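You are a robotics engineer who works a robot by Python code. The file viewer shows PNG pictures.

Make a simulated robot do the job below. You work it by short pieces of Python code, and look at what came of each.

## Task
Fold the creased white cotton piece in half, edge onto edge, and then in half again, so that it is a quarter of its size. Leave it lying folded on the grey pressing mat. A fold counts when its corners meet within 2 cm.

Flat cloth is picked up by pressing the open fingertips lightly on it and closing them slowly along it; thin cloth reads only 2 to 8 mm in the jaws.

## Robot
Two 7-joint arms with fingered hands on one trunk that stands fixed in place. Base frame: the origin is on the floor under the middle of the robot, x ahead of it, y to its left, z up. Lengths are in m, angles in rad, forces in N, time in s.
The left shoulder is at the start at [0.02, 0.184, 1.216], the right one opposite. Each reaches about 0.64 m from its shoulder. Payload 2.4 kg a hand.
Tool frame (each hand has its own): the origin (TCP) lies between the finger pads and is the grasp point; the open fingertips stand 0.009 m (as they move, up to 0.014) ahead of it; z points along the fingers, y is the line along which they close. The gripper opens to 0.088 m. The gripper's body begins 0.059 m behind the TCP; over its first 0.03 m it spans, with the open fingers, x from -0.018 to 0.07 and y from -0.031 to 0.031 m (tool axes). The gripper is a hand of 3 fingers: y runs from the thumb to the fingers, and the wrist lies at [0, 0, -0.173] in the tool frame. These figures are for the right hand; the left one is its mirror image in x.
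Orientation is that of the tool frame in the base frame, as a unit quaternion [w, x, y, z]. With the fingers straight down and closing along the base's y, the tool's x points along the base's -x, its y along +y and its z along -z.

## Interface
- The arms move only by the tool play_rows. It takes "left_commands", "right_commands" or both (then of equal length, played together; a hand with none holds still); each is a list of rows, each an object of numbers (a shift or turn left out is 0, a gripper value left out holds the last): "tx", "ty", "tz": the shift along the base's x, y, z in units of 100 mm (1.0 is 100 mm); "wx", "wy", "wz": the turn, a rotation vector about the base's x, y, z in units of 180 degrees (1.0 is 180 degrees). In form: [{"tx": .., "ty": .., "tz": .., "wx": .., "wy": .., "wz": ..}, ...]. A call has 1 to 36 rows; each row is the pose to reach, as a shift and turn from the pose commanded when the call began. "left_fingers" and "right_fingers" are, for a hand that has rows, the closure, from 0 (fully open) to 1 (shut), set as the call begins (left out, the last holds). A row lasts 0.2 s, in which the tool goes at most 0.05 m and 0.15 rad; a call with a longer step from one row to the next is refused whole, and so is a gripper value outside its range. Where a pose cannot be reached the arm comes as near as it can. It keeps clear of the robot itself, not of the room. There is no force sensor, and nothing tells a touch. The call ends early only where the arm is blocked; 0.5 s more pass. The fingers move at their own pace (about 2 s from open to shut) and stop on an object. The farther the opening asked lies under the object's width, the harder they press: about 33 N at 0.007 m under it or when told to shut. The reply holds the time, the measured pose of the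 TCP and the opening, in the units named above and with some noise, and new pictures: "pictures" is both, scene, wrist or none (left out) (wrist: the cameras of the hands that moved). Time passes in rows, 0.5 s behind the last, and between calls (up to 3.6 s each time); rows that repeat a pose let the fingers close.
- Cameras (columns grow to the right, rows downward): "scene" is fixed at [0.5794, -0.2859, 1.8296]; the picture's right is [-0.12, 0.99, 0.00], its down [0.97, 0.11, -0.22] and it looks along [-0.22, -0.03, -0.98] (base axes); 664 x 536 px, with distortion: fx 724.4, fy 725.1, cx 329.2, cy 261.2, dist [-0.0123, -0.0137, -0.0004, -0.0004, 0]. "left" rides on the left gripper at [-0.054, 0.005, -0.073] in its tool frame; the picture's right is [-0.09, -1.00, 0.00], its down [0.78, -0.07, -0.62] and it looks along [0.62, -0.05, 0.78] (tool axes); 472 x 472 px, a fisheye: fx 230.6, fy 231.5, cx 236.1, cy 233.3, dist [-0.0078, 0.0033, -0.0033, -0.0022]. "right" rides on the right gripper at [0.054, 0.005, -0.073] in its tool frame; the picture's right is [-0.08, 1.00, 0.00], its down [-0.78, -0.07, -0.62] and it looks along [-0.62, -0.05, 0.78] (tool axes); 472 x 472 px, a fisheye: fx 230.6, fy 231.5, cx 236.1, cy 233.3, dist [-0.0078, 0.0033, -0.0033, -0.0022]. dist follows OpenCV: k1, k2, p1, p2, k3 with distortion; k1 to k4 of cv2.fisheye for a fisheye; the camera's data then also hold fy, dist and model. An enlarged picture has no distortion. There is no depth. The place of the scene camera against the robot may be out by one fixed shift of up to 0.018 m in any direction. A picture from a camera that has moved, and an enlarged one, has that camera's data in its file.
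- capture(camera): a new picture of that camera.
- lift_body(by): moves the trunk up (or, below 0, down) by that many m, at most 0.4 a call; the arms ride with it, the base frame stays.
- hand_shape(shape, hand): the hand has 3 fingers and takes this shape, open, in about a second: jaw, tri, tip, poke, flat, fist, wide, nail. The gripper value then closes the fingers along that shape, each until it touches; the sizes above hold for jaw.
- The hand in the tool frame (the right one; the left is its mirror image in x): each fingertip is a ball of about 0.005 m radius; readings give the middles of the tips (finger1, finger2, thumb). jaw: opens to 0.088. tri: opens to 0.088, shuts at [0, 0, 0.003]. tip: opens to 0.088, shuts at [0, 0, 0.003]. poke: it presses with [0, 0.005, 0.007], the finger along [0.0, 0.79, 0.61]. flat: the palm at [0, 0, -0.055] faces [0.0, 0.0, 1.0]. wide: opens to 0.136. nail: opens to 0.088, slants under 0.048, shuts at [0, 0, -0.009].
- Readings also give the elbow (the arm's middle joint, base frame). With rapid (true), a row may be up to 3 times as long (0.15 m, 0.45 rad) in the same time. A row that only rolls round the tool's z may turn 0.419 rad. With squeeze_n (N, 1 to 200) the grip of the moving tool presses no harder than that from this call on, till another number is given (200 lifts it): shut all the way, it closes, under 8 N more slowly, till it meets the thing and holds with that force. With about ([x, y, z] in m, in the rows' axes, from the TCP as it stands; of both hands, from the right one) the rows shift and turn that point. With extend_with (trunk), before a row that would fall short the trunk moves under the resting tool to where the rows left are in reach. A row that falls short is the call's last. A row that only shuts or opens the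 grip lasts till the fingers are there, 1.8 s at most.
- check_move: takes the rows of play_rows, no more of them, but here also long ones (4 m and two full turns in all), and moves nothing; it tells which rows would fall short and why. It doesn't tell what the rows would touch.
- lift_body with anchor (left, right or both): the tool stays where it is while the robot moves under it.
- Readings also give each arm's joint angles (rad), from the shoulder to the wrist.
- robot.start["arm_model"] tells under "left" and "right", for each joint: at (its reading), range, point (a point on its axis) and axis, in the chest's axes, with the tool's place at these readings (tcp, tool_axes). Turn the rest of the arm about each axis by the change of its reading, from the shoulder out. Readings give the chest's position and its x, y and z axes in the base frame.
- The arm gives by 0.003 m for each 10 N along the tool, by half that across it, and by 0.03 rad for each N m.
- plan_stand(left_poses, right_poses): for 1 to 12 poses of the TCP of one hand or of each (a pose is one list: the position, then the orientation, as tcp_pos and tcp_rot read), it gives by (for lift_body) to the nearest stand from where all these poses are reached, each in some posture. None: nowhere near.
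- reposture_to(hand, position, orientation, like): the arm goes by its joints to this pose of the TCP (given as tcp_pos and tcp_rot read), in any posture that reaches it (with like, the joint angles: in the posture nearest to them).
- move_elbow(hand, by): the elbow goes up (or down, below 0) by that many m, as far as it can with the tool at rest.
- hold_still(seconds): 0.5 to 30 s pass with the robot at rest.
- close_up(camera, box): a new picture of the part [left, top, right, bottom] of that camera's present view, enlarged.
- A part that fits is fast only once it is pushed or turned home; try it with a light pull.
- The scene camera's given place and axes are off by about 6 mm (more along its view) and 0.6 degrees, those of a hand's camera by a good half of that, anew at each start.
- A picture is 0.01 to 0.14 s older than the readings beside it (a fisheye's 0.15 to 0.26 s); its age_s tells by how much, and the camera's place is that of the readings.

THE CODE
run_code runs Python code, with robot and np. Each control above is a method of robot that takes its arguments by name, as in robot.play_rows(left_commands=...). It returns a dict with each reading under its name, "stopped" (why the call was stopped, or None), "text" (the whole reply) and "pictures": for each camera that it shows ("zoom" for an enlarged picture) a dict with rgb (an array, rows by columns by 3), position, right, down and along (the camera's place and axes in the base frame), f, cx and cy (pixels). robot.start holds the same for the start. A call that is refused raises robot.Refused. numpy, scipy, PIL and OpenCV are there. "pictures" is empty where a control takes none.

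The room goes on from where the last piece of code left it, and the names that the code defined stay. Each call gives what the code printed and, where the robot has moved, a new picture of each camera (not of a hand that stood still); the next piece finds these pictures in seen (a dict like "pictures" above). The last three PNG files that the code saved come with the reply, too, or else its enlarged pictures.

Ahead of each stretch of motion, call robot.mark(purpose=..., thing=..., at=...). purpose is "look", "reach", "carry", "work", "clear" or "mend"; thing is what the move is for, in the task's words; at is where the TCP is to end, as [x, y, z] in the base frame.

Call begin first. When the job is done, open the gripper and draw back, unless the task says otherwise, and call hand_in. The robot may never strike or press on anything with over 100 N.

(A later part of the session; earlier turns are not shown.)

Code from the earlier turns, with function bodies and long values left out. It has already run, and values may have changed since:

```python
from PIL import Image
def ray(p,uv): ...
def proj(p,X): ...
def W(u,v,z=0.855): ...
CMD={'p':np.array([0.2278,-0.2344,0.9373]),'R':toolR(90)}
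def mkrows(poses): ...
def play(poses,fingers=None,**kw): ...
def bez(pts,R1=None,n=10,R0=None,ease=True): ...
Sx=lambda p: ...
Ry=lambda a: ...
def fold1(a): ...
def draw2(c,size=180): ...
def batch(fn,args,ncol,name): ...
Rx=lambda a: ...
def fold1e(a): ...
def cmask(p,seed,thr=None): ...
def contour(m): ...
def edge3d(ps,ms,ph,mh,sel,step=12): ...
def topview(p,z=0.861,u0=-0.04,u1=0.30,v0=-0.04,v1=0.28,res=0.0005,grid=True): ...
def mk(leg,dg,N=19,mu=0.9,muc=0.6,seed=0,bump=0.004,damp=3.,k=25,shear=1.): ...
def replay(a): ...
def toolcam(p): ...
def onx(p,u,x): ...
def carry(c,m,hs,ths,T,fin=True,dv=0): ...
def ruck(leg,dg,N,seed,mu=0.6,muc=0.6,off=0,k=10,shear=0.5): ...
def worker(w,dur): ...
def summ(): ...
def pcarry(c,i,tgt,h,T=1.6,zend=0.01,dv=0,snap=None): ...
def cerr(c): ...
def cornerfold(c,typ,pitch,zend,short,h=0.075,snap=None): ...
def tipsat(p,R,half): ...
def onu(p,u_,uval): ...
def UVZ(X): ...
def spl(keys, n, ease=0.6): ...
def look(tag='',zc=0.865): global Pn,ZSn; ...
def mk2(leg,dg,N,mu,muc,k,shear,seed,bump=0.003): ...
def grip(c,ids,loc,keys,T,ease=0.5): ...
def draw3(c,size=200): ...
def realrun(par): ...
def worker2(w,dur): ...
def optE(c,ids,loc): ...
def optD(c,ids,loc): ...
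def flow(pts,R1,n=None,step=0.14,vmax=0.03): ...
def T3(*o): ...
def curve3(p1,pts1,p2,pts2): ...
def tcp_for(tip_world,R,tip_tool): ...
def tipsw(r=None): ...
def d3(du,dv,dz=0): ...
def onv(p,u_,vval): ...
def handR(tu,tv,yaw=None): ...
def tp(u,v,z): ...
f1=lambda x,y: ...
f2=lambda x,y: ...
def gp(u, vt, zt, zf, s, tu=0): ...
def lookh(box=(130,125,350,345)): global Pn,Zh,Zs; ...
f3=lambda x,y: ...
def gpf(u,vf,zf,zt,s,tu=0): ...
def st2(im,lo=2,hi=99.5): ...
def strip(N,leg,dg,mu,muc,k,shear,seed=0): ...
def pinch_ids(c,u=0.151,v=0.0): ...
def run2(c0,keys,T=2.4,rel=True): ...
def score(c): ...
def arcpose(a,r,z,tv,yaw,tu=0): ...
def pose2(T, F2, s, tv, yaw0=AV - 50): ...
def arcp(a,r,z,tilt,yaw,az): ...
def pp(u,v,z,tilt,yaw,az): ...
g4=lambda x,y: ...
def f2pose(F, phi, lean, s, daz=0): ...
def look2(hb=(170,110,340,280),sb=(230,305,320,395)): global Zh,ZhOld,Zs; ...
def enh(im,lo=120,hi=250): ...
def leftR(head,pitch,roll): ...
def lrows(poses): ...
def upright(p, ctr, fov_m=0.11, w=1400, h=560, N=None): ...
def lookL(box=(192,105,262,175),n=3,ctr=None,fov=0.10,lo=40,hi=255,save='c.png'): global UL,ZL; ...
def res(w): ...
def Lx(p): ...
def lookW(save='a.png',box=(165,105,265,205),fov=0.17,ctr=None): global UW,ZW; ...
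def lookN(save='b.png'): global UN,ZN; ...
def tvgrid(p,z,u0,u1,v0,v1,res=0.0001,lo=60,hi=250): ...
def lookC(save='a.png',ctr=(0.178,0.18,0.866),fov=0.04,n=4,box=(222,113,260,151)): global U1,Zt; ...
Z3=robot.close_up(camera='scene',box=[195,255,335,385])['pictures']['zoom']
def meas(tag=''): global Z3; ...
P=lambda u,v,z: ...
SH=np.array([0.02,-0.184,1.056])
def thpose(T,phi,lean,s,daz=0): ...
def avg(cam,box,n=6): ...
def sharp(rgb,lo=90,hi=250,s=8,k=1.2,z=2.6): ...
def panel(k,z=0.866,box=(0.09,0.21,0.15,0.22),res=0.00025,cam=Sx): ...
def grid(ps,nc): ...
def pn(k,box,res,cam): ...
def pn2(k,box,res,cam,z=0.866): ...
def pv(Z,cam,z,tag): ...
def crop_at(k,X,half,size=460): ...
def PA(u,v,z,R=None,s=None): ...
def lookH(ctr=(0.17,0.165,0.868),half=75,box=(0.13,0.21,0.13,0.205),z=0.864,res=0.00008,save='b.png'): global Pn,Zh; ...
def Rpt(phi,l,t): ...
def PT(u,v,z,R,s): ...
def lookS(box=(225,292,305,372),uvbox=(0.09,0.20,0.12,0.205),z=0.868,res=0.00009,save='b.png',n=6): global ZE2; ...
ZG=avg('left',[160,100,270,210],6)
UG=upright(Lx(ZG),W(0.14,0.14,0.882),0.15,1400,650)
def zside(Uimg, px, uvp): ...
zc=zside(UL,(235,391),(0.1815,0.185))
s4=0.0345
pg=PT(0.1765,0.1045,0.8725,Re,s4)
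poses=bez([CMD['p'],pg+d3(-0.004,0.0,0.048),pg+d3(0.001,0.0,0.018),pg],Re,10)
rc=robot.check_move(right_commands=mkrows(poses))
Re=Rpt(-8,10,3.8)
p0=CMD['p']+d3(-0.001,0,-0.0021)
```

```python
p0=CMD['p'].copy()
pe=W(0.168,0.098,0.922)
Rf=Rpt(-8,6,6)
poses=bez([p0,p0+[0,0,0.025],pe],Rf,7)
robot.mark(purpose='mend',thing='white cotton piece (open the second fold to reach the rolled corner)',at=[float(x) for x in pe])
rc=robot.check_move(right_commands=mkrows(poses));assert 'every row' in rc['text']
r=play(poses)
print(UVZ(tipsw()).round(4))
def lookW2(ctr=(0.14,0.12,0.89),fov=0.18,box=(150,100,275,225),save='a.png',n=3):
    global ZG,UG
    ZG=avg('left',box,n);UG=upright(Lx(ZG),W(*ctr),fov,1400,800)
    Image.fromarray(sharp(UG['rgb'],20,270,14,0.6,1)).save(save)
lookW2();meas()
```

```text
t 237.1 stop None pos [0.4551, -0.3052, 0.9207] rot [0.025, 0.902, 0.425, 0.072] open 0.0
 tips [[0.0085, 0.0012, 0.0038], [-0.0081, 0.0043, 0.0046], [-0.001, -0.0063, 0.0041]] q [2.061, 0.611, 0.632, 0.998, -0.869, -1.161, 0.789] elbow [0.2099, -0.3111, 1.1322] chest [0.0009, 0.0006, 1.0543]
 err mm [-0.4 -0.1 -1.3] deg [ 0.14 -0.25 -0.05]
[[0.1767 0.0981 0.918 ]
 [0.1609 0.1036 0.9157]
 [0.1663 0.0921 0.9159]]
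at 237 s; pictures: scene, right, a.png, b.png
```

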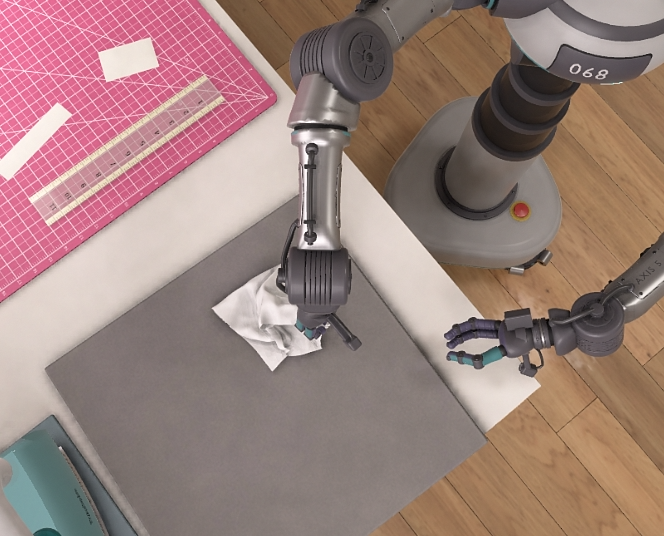

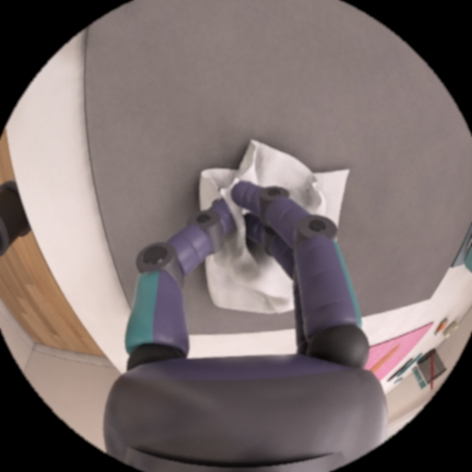

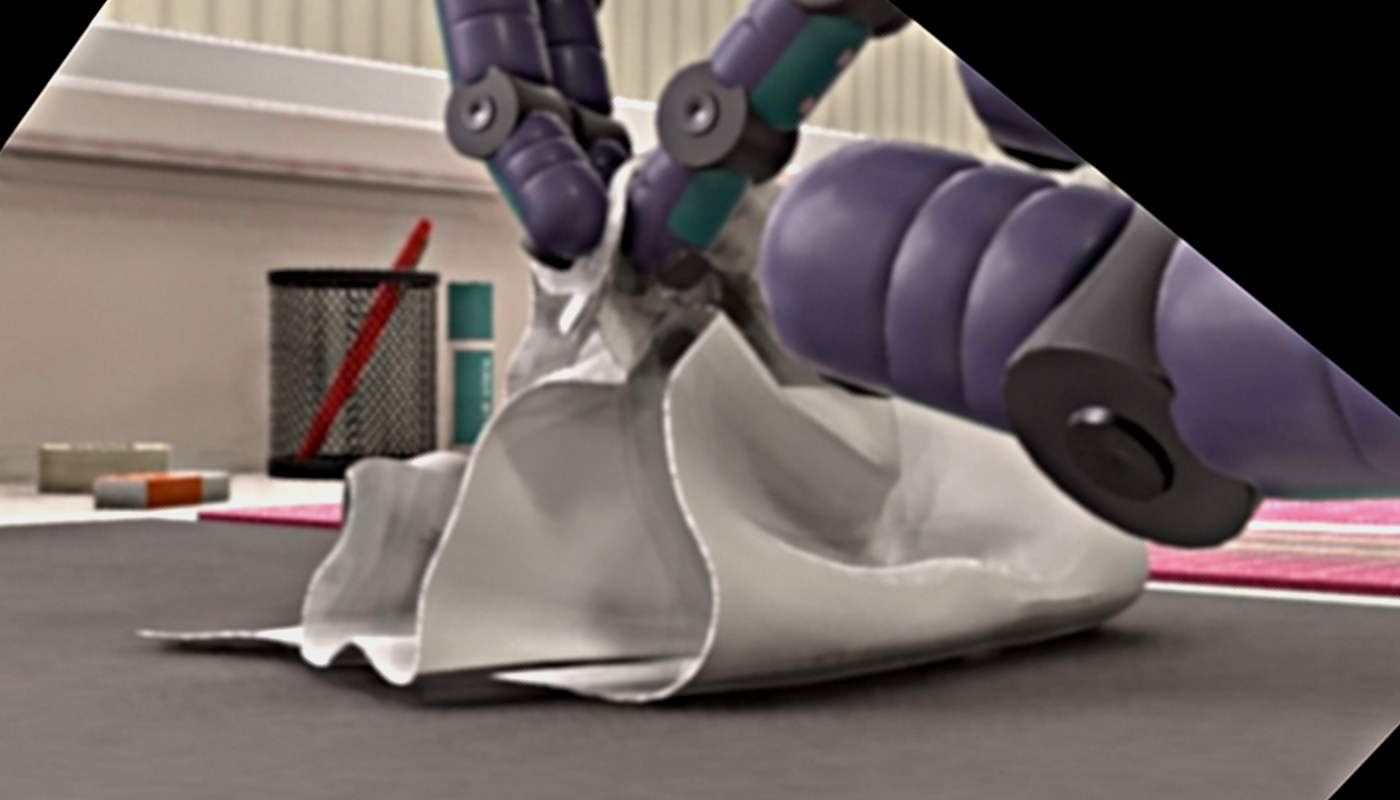

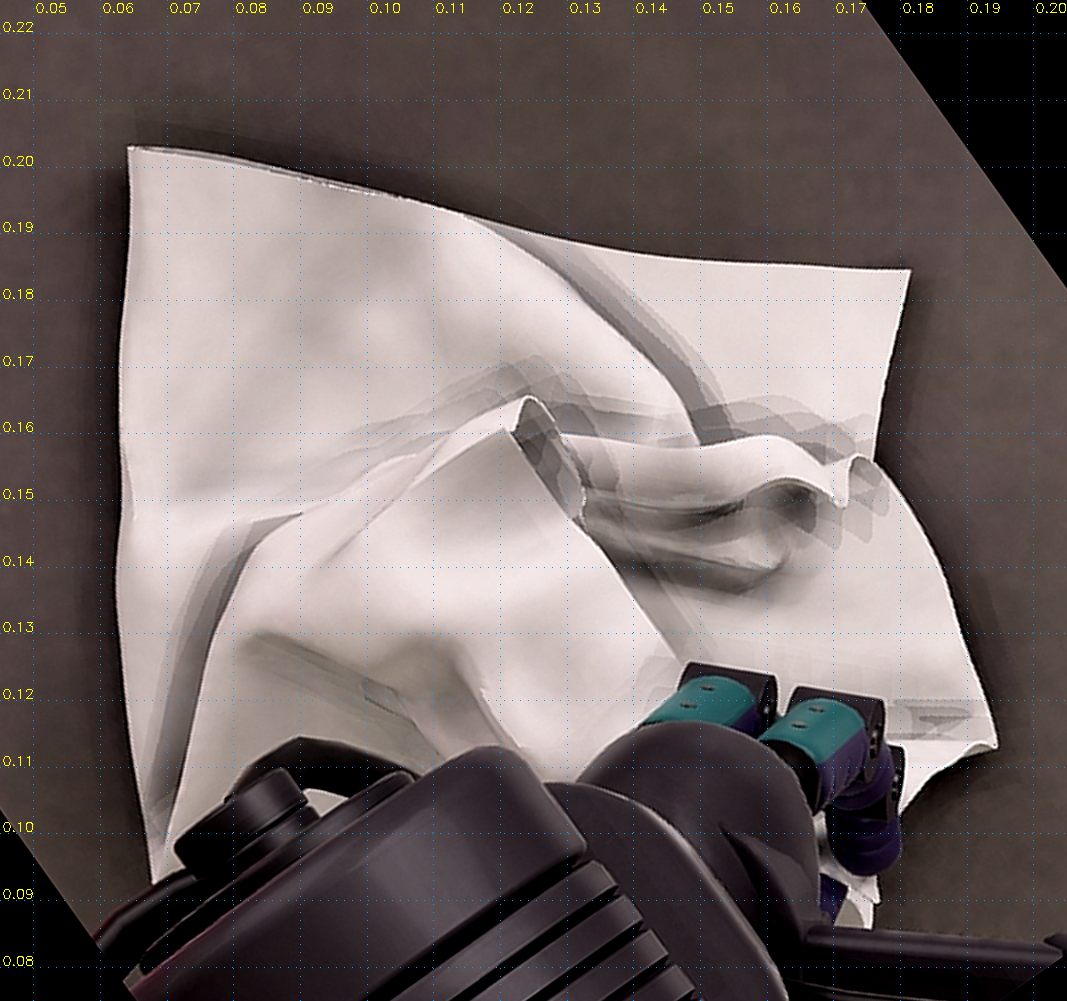

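```python
p0=CMD['p'].copy()
pe=W(0.158,0.028,0.902)
Rg=Rpt(0,10,36)
poses=bez([p0,W(0.164,0.075,0.937),W(0.158,0.04,0.925),pe],Rg,12)
robot.mark(purpose='mend',thing='white cotton piece (open the second fold to reach the rolled corner)',at=[float(x) for x in pe])
rc=robot.check_move(right_commands=mkrows(poses));print(rc['text']);assert 'every row' in rc['text']
r=play(poses)
print(UVZ(tipsw()).round(4))
def measW(save='b.png',z=0.868):
    global Z3
    Z3=avg('scene',[190,205,410,400],3);q=dict(Z3);q['rgb']=sharp(Z3['rgb'],50,270,6,0.8,1)
    Image.fromarray(tvgrid(Sx(q),z,0.03,0.23,-0.03,0.22,res=0.00021,lo=0,hi=255)).save(save)
lookW2(ctr=(0.15,0.09,0.885),fov=0.22,box=(110,90,275,255));measW()
```

```text
every row is in reach
right fingertips at the last pose, as now bent (base frame): [[0.41, -0.256, 0.901], [0.401, -0.27, 0.9], [0.4, -0.258, 0.896]]
t 239.9 stop None pos [0.4008, -0.2594, 0.9011] rot [0.258, 0.873, 0.368, 0.189] open 0.0
 tips [[0.0085, 0.0012, 0.0038], [-0.0081, 0.0043, 0.0046], [-0.001, -0.0063, 0.0041]] q [2.433, 0.41, 0.213, 2.004, -1.953, -0.668, 2.327] elbow [0.1841, -0.274, 1.2058] chest [0.0003, -0.0009, 1.0559]
 err mm [-0.2  0.6 -0.9] deg [-0.1  -0.08  0.24]
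[[0.1673 0.0297 0.9   ]
 [0.1511 0.0344 0.8988]
 [0.1579 0.0248 0.894 ]]
at 243 s; pictures: scene, right, a.png, b.png
```

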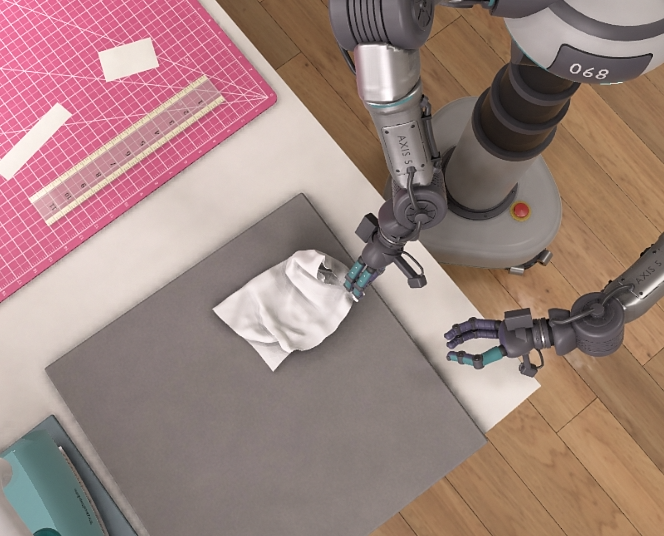

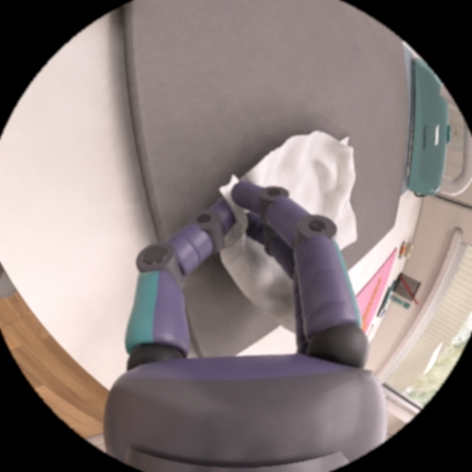

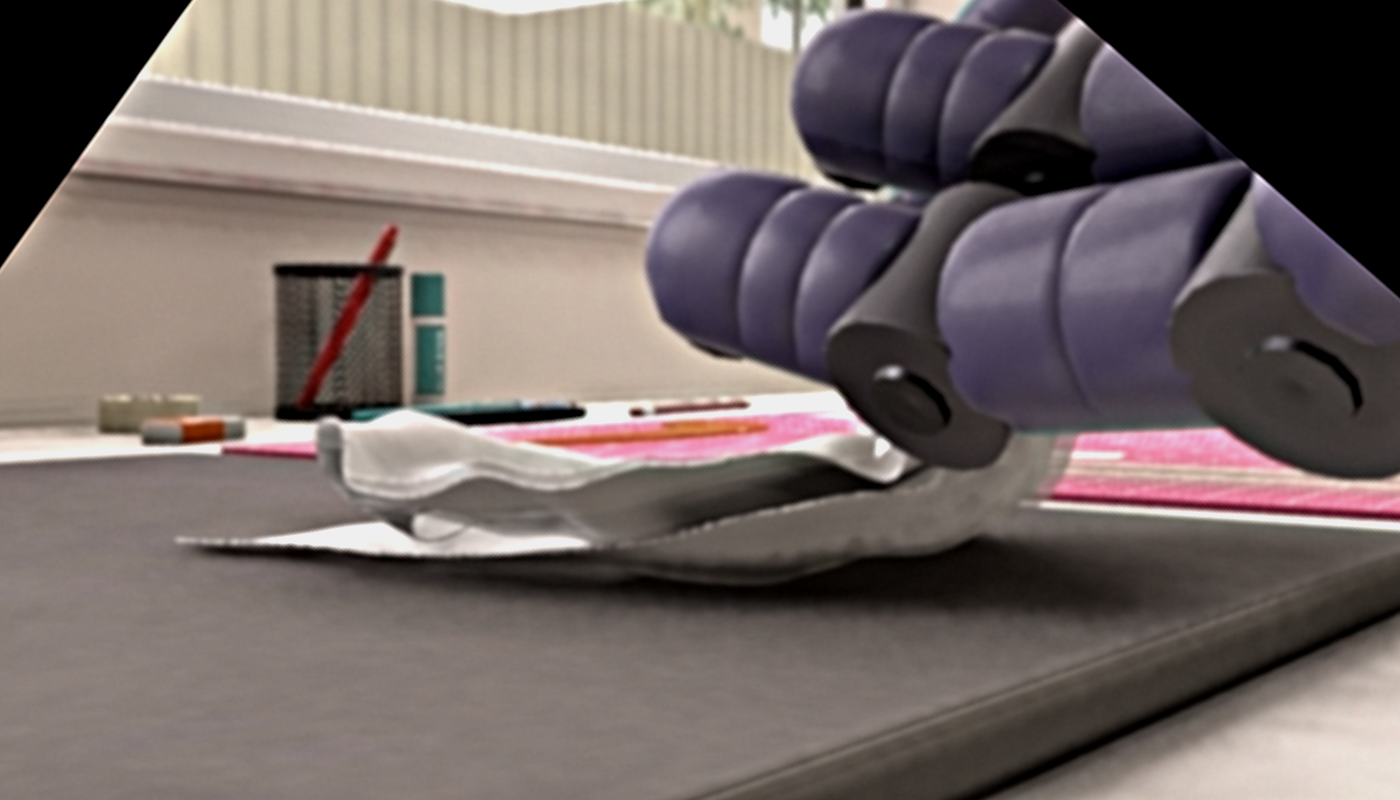

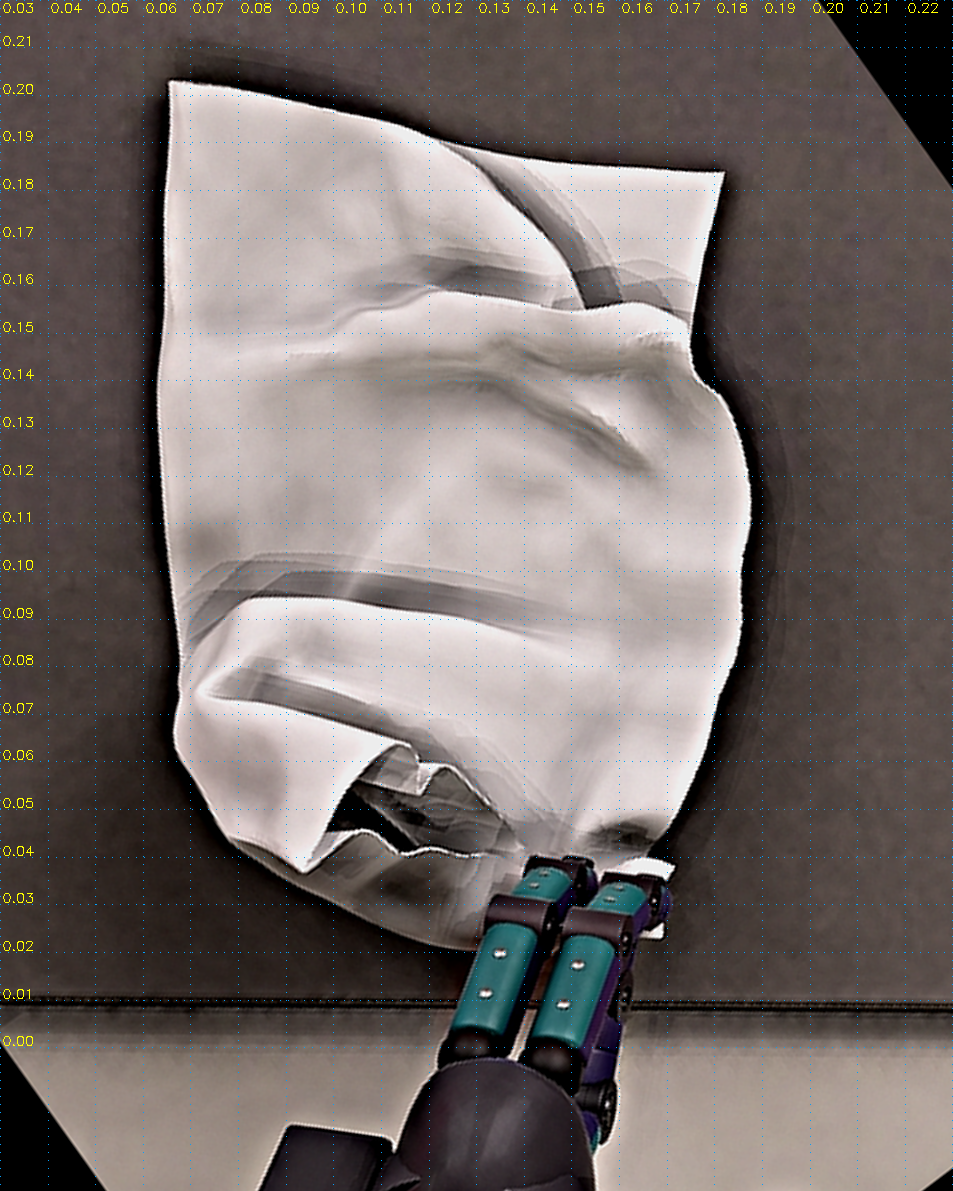

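```python
ZG=avg('left',[200,120,246,166],10)
UG=upright(Lx(ZG),W(0.160,0.150,0.868),0.05,1400,800)
Image.fromarray(sharp(UG['rgb'],10,250,14,1.0,1)).save('a.png')
for X in [(0.175,0.153,0.878),(0.155,0.155,0.868),(0.15,0.145,0.866),(0.145,0.17,0.868),(0.16,0.14,0.866),(0.1815,0.185,0.863)]:
    print(X,proj(UG,W(*X))[0].round())
lookS(box=(225,292,305,372),uvbox=(0.10,0.20,0.11,0.2),z=0.872)
```

```text
(0.175, 0.153, 0.878) [318. 138.]
(0.155, 0.155, 0.868) [713. 379.]
(0.15, 0.145, 0.866) [1000.  446.]
(0.145, 0.17, 0.868) [651. 329.]
(0.16, 0.14, 0.866) [889. 481.]
(0.1815, 0.185, 0.863) [-355.  497.]
at 245 s; pictures: a.png, b.png
```

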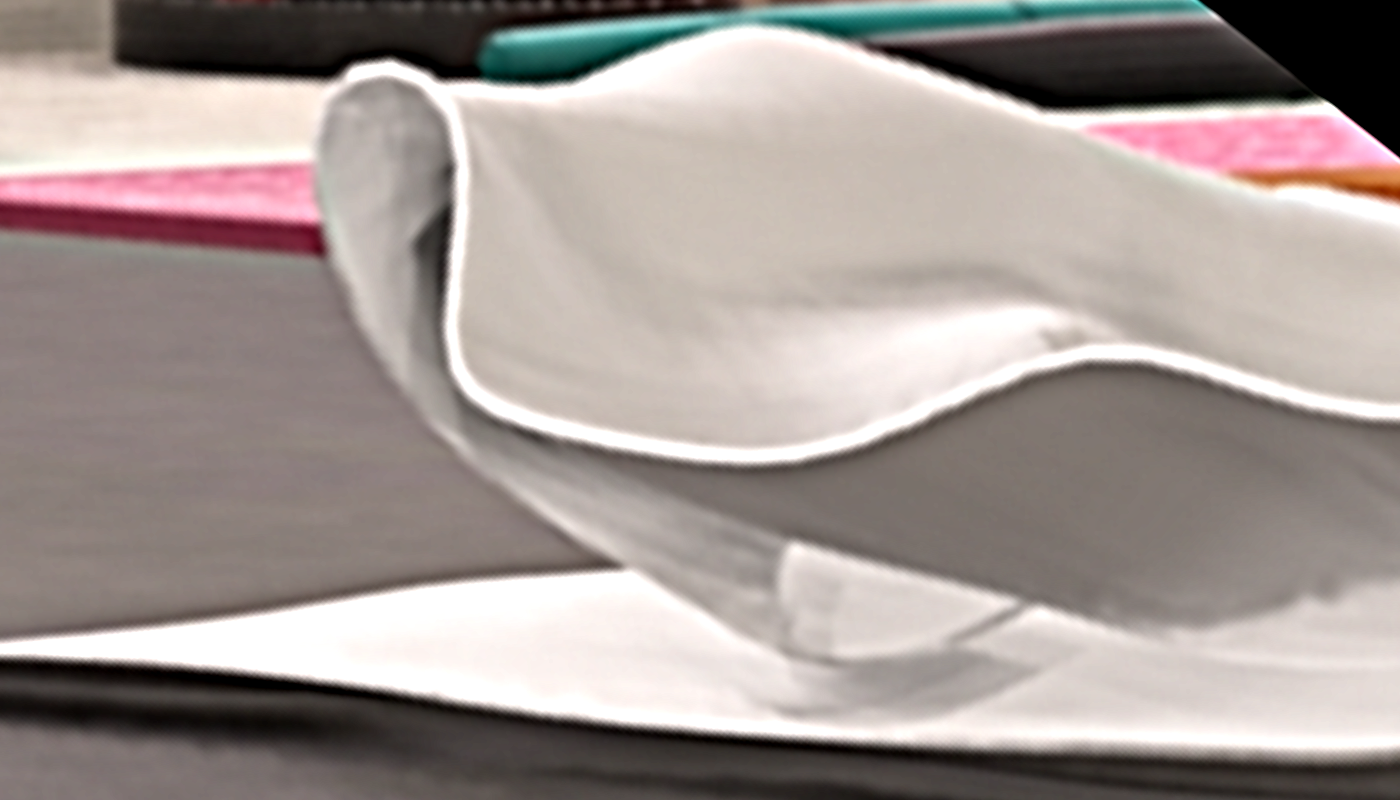

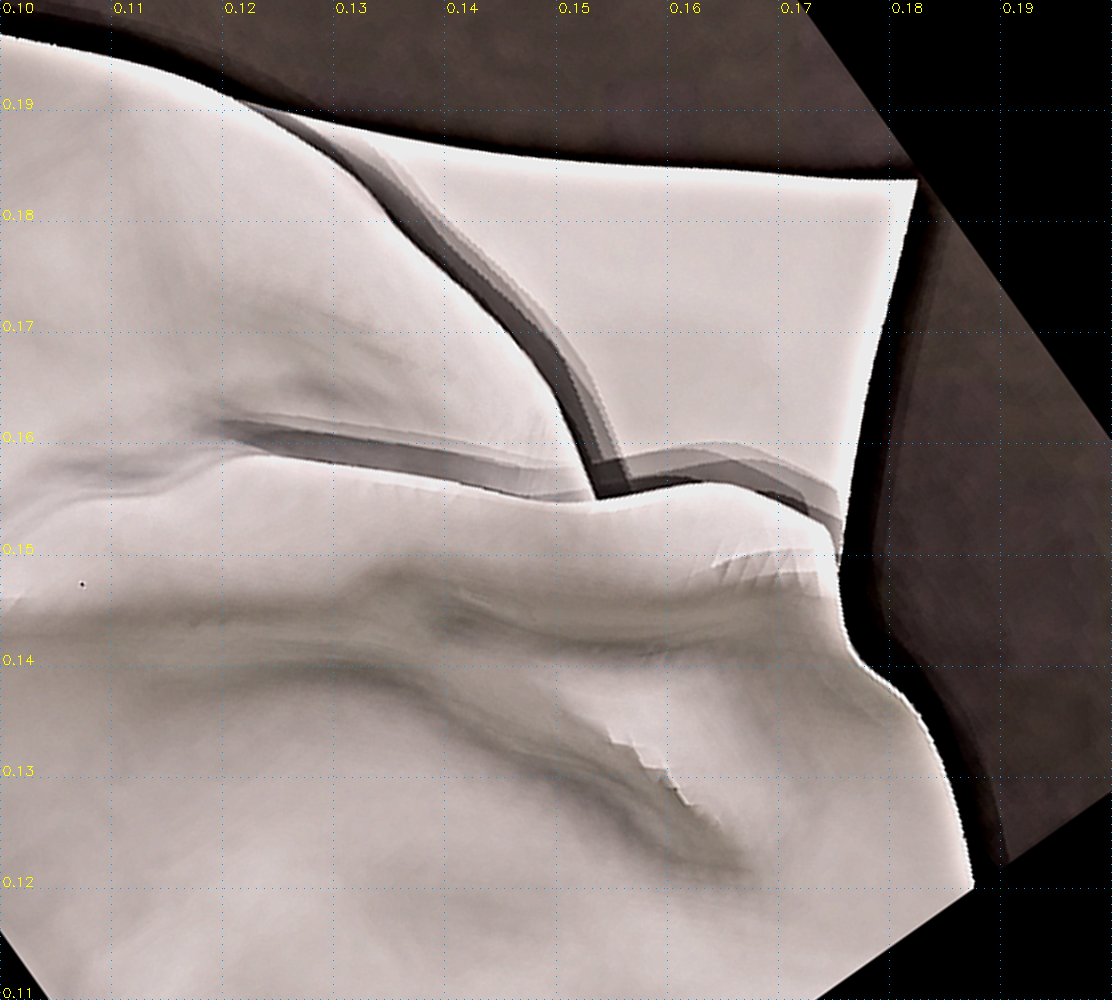

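```python
p0=CMD['p'].copy()
pe=W(0.156,0.015,0.878)
poses=bez([p0,W(0.157,0.018,0.893),pe],Rg,5)
robot.mark(purpose='mend',thing='white cotton piece (open the second fold to reach the rolled corner)',at=[float(x) for x in pe])
rc=robot.check_move(right_commands=mkrows(poses));assert 'every row' in rc['text']
r=play(poses)
print(UVZ(tipsw()).round(4))
measW()
```

```text
t 246.2 stop None pos [0.3925, -0.2515, 0.8784] rot [0.258, 0.873, 0.368, 0.188] open 0.0
 tips [[0.0085, 0.0012, 0.0038], [-0.0081, 0.0043, 0.0046], [-0.0002, -0.0052, 0.0032]] q [2.358, 0.417, 0.243, 2.047, -2.084, -0.724, 2.471] elbow [0.1959, -0.2736, 1.194] chest [0.0004, -0.0009, 1.0559]
 err mm [1.7 0.2 0.4] deg [-0.15  0.02  0.21]
[[0.1664 0.0182 0.8773]
 [0.1502 0.023  0.8762]
 [0.1577 0.0136 0.8728]]
at 246 s; pictures: scene, right, b.png
```

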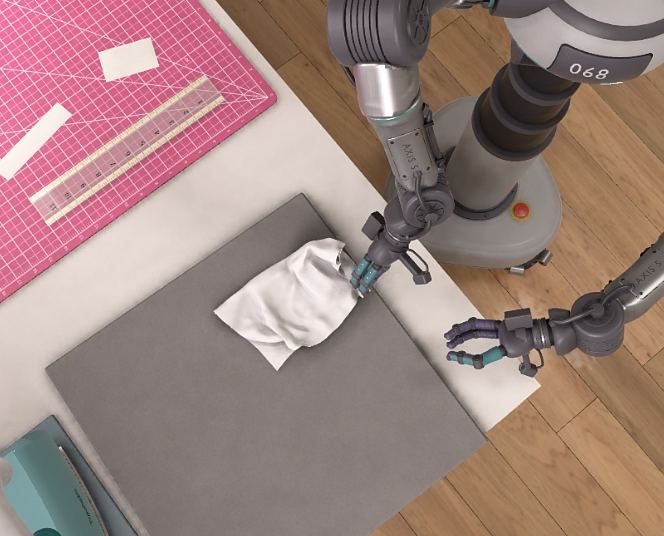

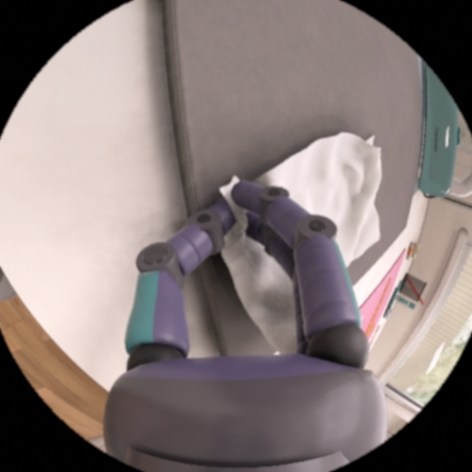

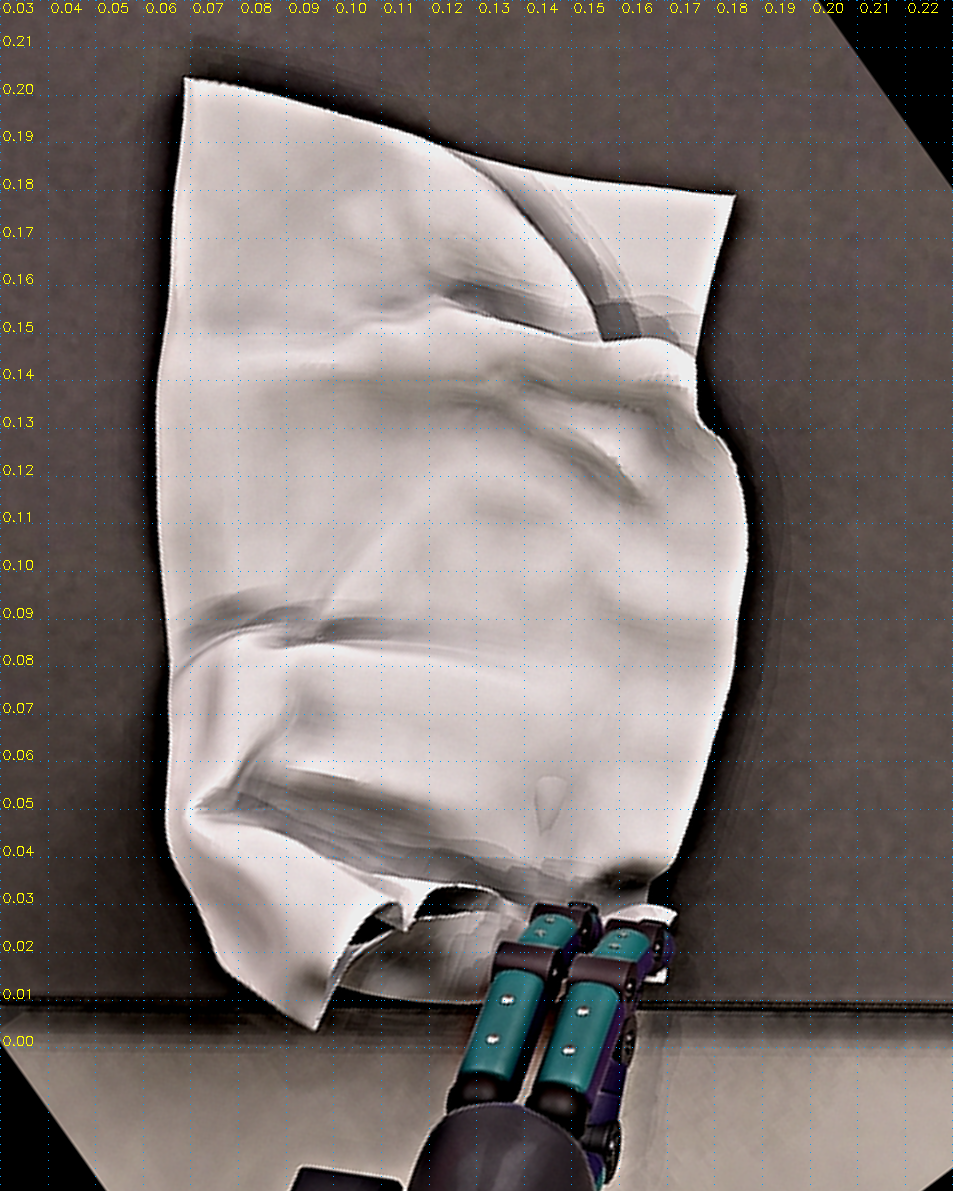

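```python
p0=CMD['p'].copy()
r=play([(p0+d3(0,0.005,0.005),Rg)])
p1=CMD['p'].copy()
rise=[(p1+d3(0,0,0.003),Rg),(p1+d3(0,-0.001,0.009),Rg),(p1+d3(0,-0.001,0.020),Rg)]
Rh=Rpt(0,12,8)
pe=W(0.158,0.140,0.905)
poses=rise+bez([rise[-1][0],p1+d3(0,0.01,0.055),pe+d3(0,-0.02,0.025),pe],Rh,10,R0=Rg)
print([np.linalg.norm(p-0.173*R[:,2]-SH).round(3) for p,R in poses])
robot.mark(purpose='mend',thing='white cotton piece (corner rolled under)',at=[float(x) for x in pe])
rc=robot.check_move(right_commands=mkrows(poses));assert 'every row' in rc['text']
r=play(poses,fingers=0.72)
print(UVZ(tipsw()).round(4))
measW();lookL(save='a.png',ctr=W(0.165,0.135,0.874))
lookH(ctr=(0.16,0.14,0.87),half=100,box=(0.09,0.21,0.08,0.2),res=0.00012,z=0.872,save='c.png')
```

```text
t 247.1 stop None pos [0.3931, -0.2551, 0.8826] rot [0.258, 0.873, 0.369, 0.187] open 0.0
 tips [[0.0085, 0.0012, 0.0038], [-0.0081, 0.0043, 0.0046], [-0.0002, -0.0052, 0.0032]] q [2.375, 0.419, 0.232, 2.035, -2.058, -0.707, 2.438] elbow [0.1936, -0.2756, 1.1999] chest [0.0003, -0.0009, 1.0559]
 err mm [-1.1  0.3 -0.4] deg [-0.21  0.15  0.28]
[np.float64(0.287), np.float64(0.286), np.float64(0.285), np.float64(0.29), np.float64(0.299), np.float64(0.314), np.float64(0.334), np.float64(0.357), np.float64(0.382), np.float64(0.405), np.float64(0.424), np.float64(0.437), np.float64(0.446)]
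t 250.1 stop None pos [0.4768, -0.3443, 0.9036] rot [0.026, 0.923, 0.363, 0.123] open 0.0257
 tips [[0.0081, 0.018, 0.0027], [-0.0073, 0.0178, 0.0039], [-0.0002, -0.0188, 0.0027]] q [1.918, 0.621, 0.649, 0.747, -0.768, -1.101, 0.7] elbow [0.2186, -0.3092, 1.1057] chest [0.0004, -0.0009, 1.0562]
 err mm [ 0.5 -1.3 -1.4] deg [ 0.17 -0.03 -0.09]
[[0.1659 0.1593 0.9051]
 [0.1511 0.1597 0.9007]
 [0.1579 0.1231 0.8984]]
at 250 s; pictures: scene, right, b.png, a.png, c.png
```

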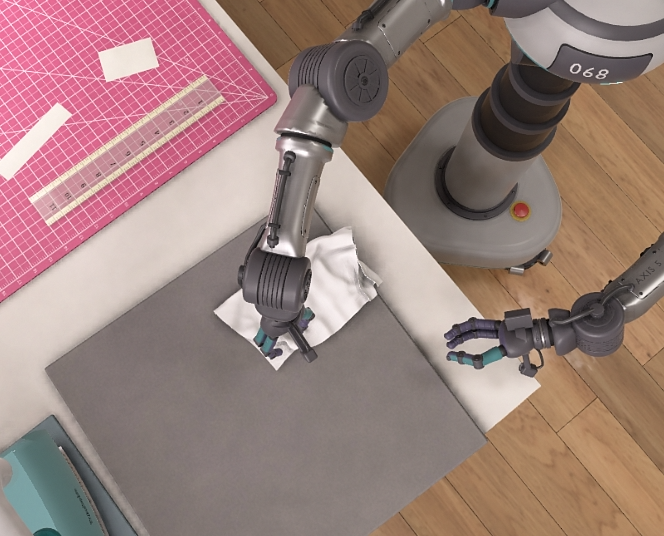

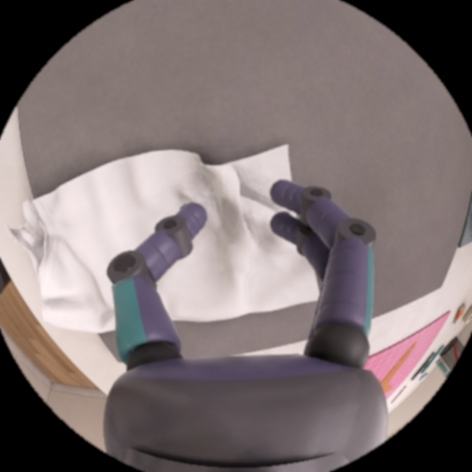

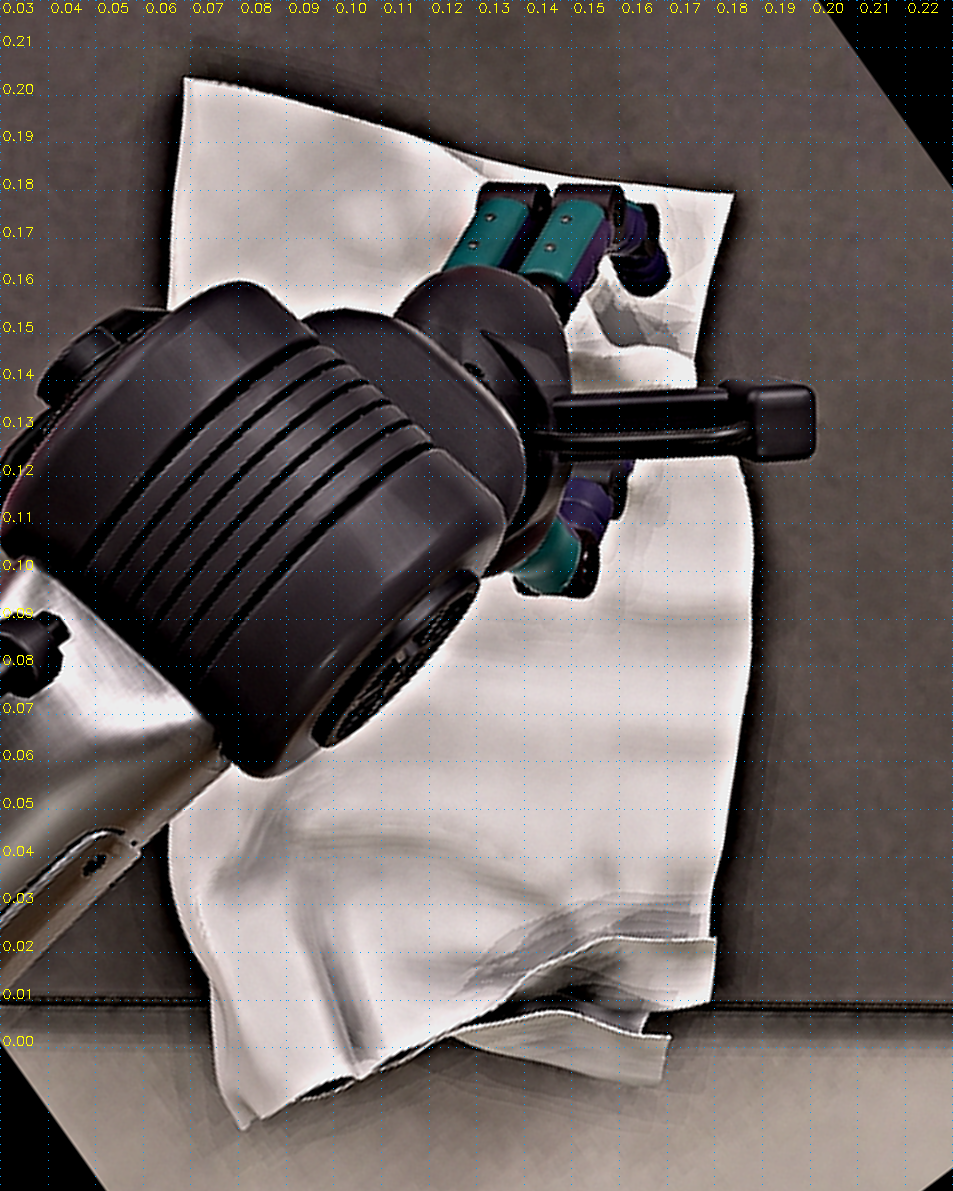

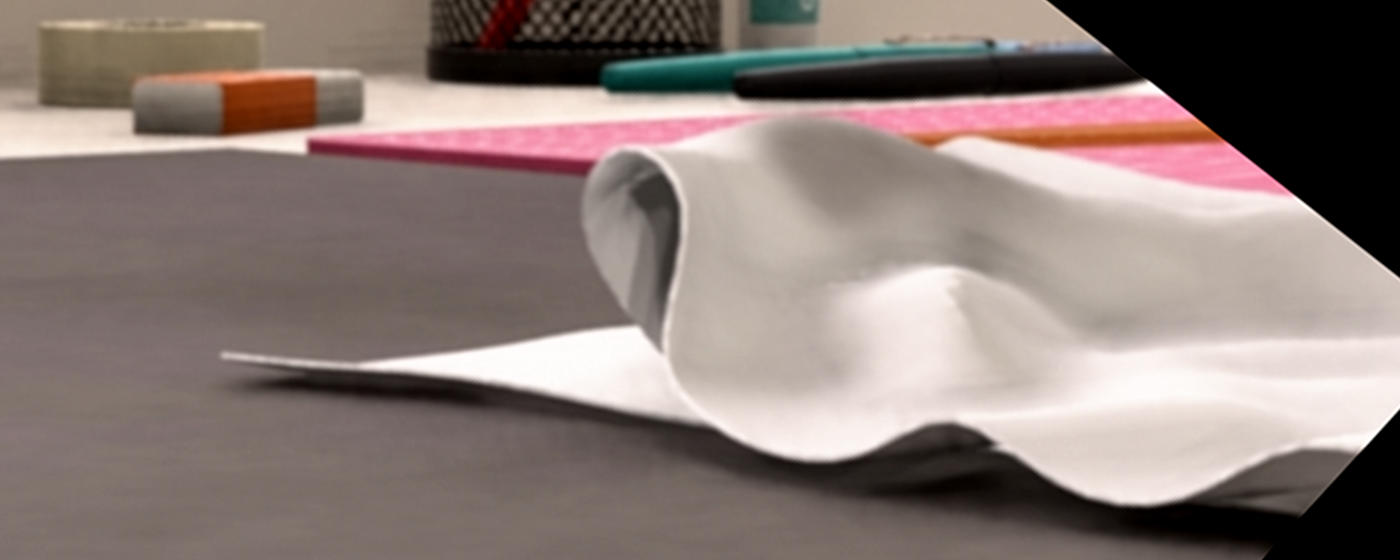

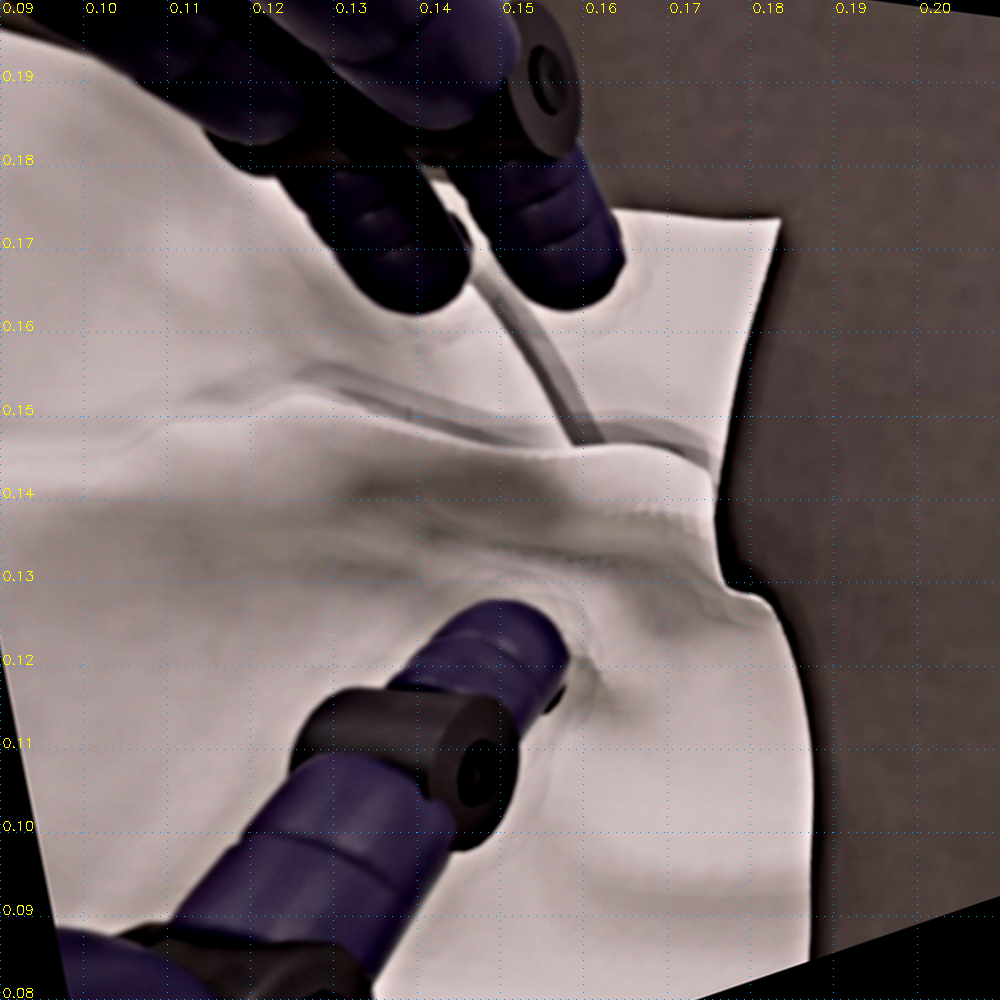

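```python
Rh=Rpt(-4,12,5)
pg=W(0.157,0.1405,0.8792)
print(UVZ(tipsat(pg,Rh,0.0175)).round(4),np.linalg.norm(pg-0.173*Rh[:,2]-SH))
robot.mark(purpose='mend',thing='white cotton piece (corner rolled under)',at=[float(x) for x in pg])
poses=bez([CMD['p'],pg+[0,0,0.01],pg],Rh,4)
rc=robot.check_move(right_commands=mkrows(poses));assert 'every row' in rc['text']
r=play(poses);print(UVZ(tipsw()).round(4))
r=play([(pg,Rh)]*3,fingers=1.0,squeeze_n=8);print(UVZ(tipsw()).round(4))
lookL(save='a.png',ctr=W(0.165,0.135,0.874))
lookH(ctr=(0.16,0.14,0.87),half=80,box=(0.11,0.2,0.095,0.185),res=0.0001,z=0.876,save='c.png')
```

```text
[[0.1667 0.1574 0.8795]
 [0.1511 0.1588 0.8761]
 [0.1564 0.1233 0.8748]] 0.4556851686582713
t 251.4 stop None pos [0.4754, -0.344, 0.879] rot [-0.002, 0.912, 0.395, 0.114] open 0.0257
 tips [[0.0081, 0.018, 0.0027], [-0.0073, 0.0178, 0.0039], [-0.0002, -0.0188, 0.0027]] q [1.782, 0.592, 0.707, 0.586, -0.7, -1.159, 0.539] elbow [0.2269, -0.3034, 1.0804] chest [0.0004, -0.0009, 1.0562]
 err mm [-0.5  0.  -0.2] deg [ 0.13 -0.06  0.12]
[[0.1664 0.1575 0.8796]
 [0.1516 0.1588 0.8752]
 [0.1557 0.1217 0.8747]]
t 252.5 stop None pos [0.4754, -0.3441, 0.8793] rot [-0.002, 0.912, 0.394, 0.114] open 0.0
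 tips [[0.0077, 0.006, 0.0044], [-0.0075, 0.006, 0.0047], [-0.0002, -0.0053, 0.0024]] q [1.784, 0.592, 0.707, 0.588, -0.7, -1.157, 0.541] elbow [0.2258, -0.3037, 1.0811] chest [0.0004, -0.0009, 1.0562]
 err mm [-0.5 -0.1  0.1] deg [ 0.14 -0.06  0.01]
[[0.1654 0.1458 0.8771]
 [0.1507 0.1472 0.8737]
 [0.1565 0.1352 0.8765]]
at 253 s; pictures: scene, right, a.png, c.png
```

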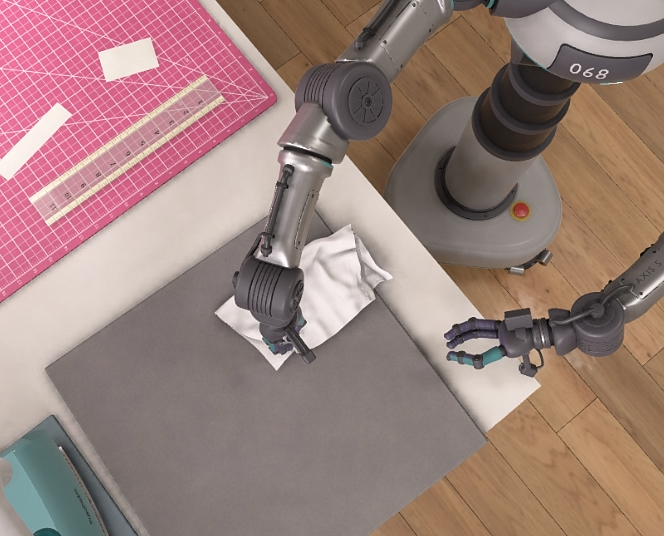

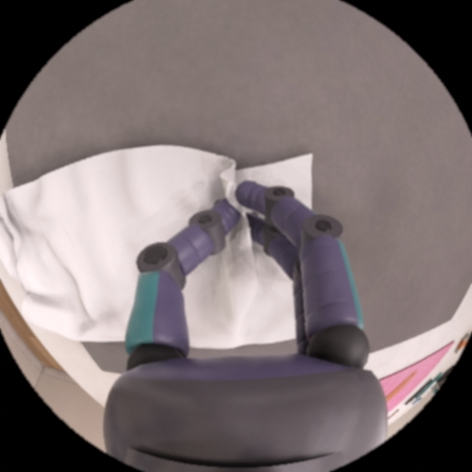

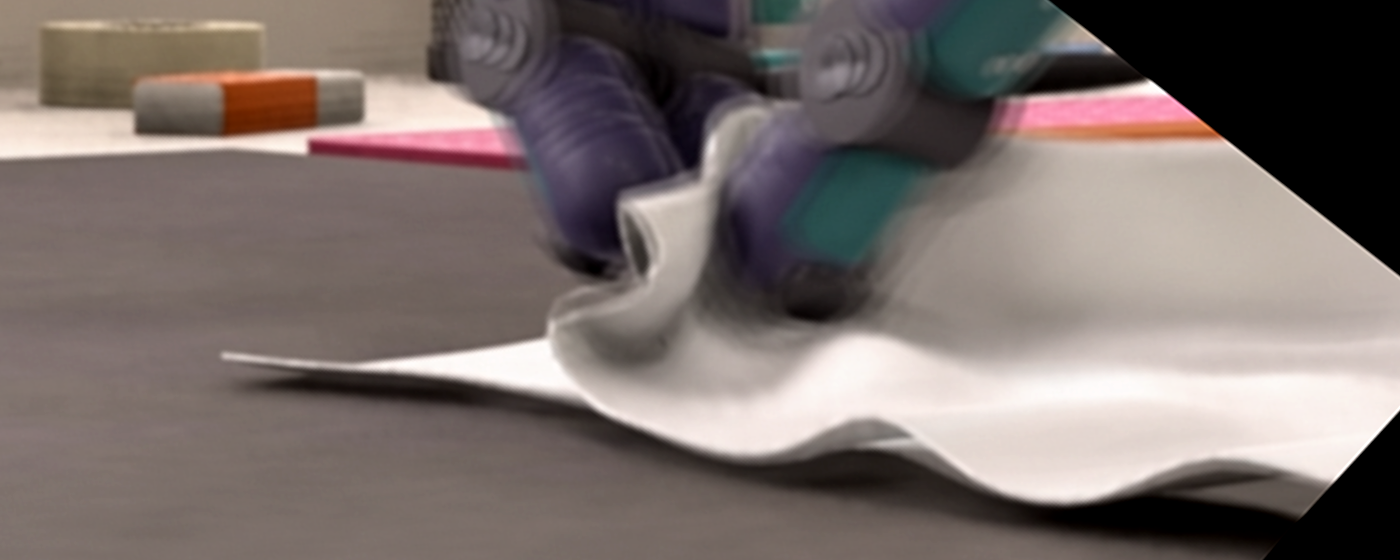

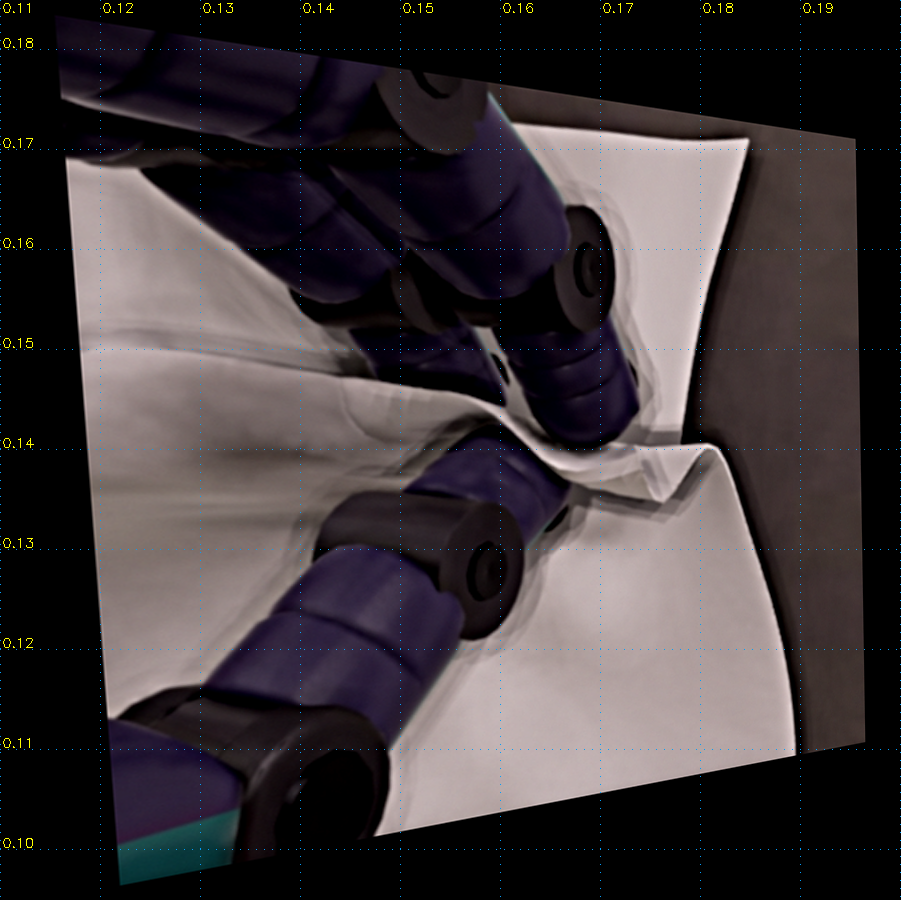

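```python
import inspect
measW('b.png'); lookW2(save='a.png'); lookH(ctr=(0.157,0.145,0.872),half=110,box=(0.09,0.21,0.09,0.21),z=0.870,res=0.00011,save='c.png')
print(UVZ(tipsw()).round(4))
```

```text
[[0.1654 0.1458 0.8771]
 [0.1507 0.1472 0.8737]
 [0.1565 0.1352 0.8765]]
at 253 s; pictures: b.png, a.png, c.png
```

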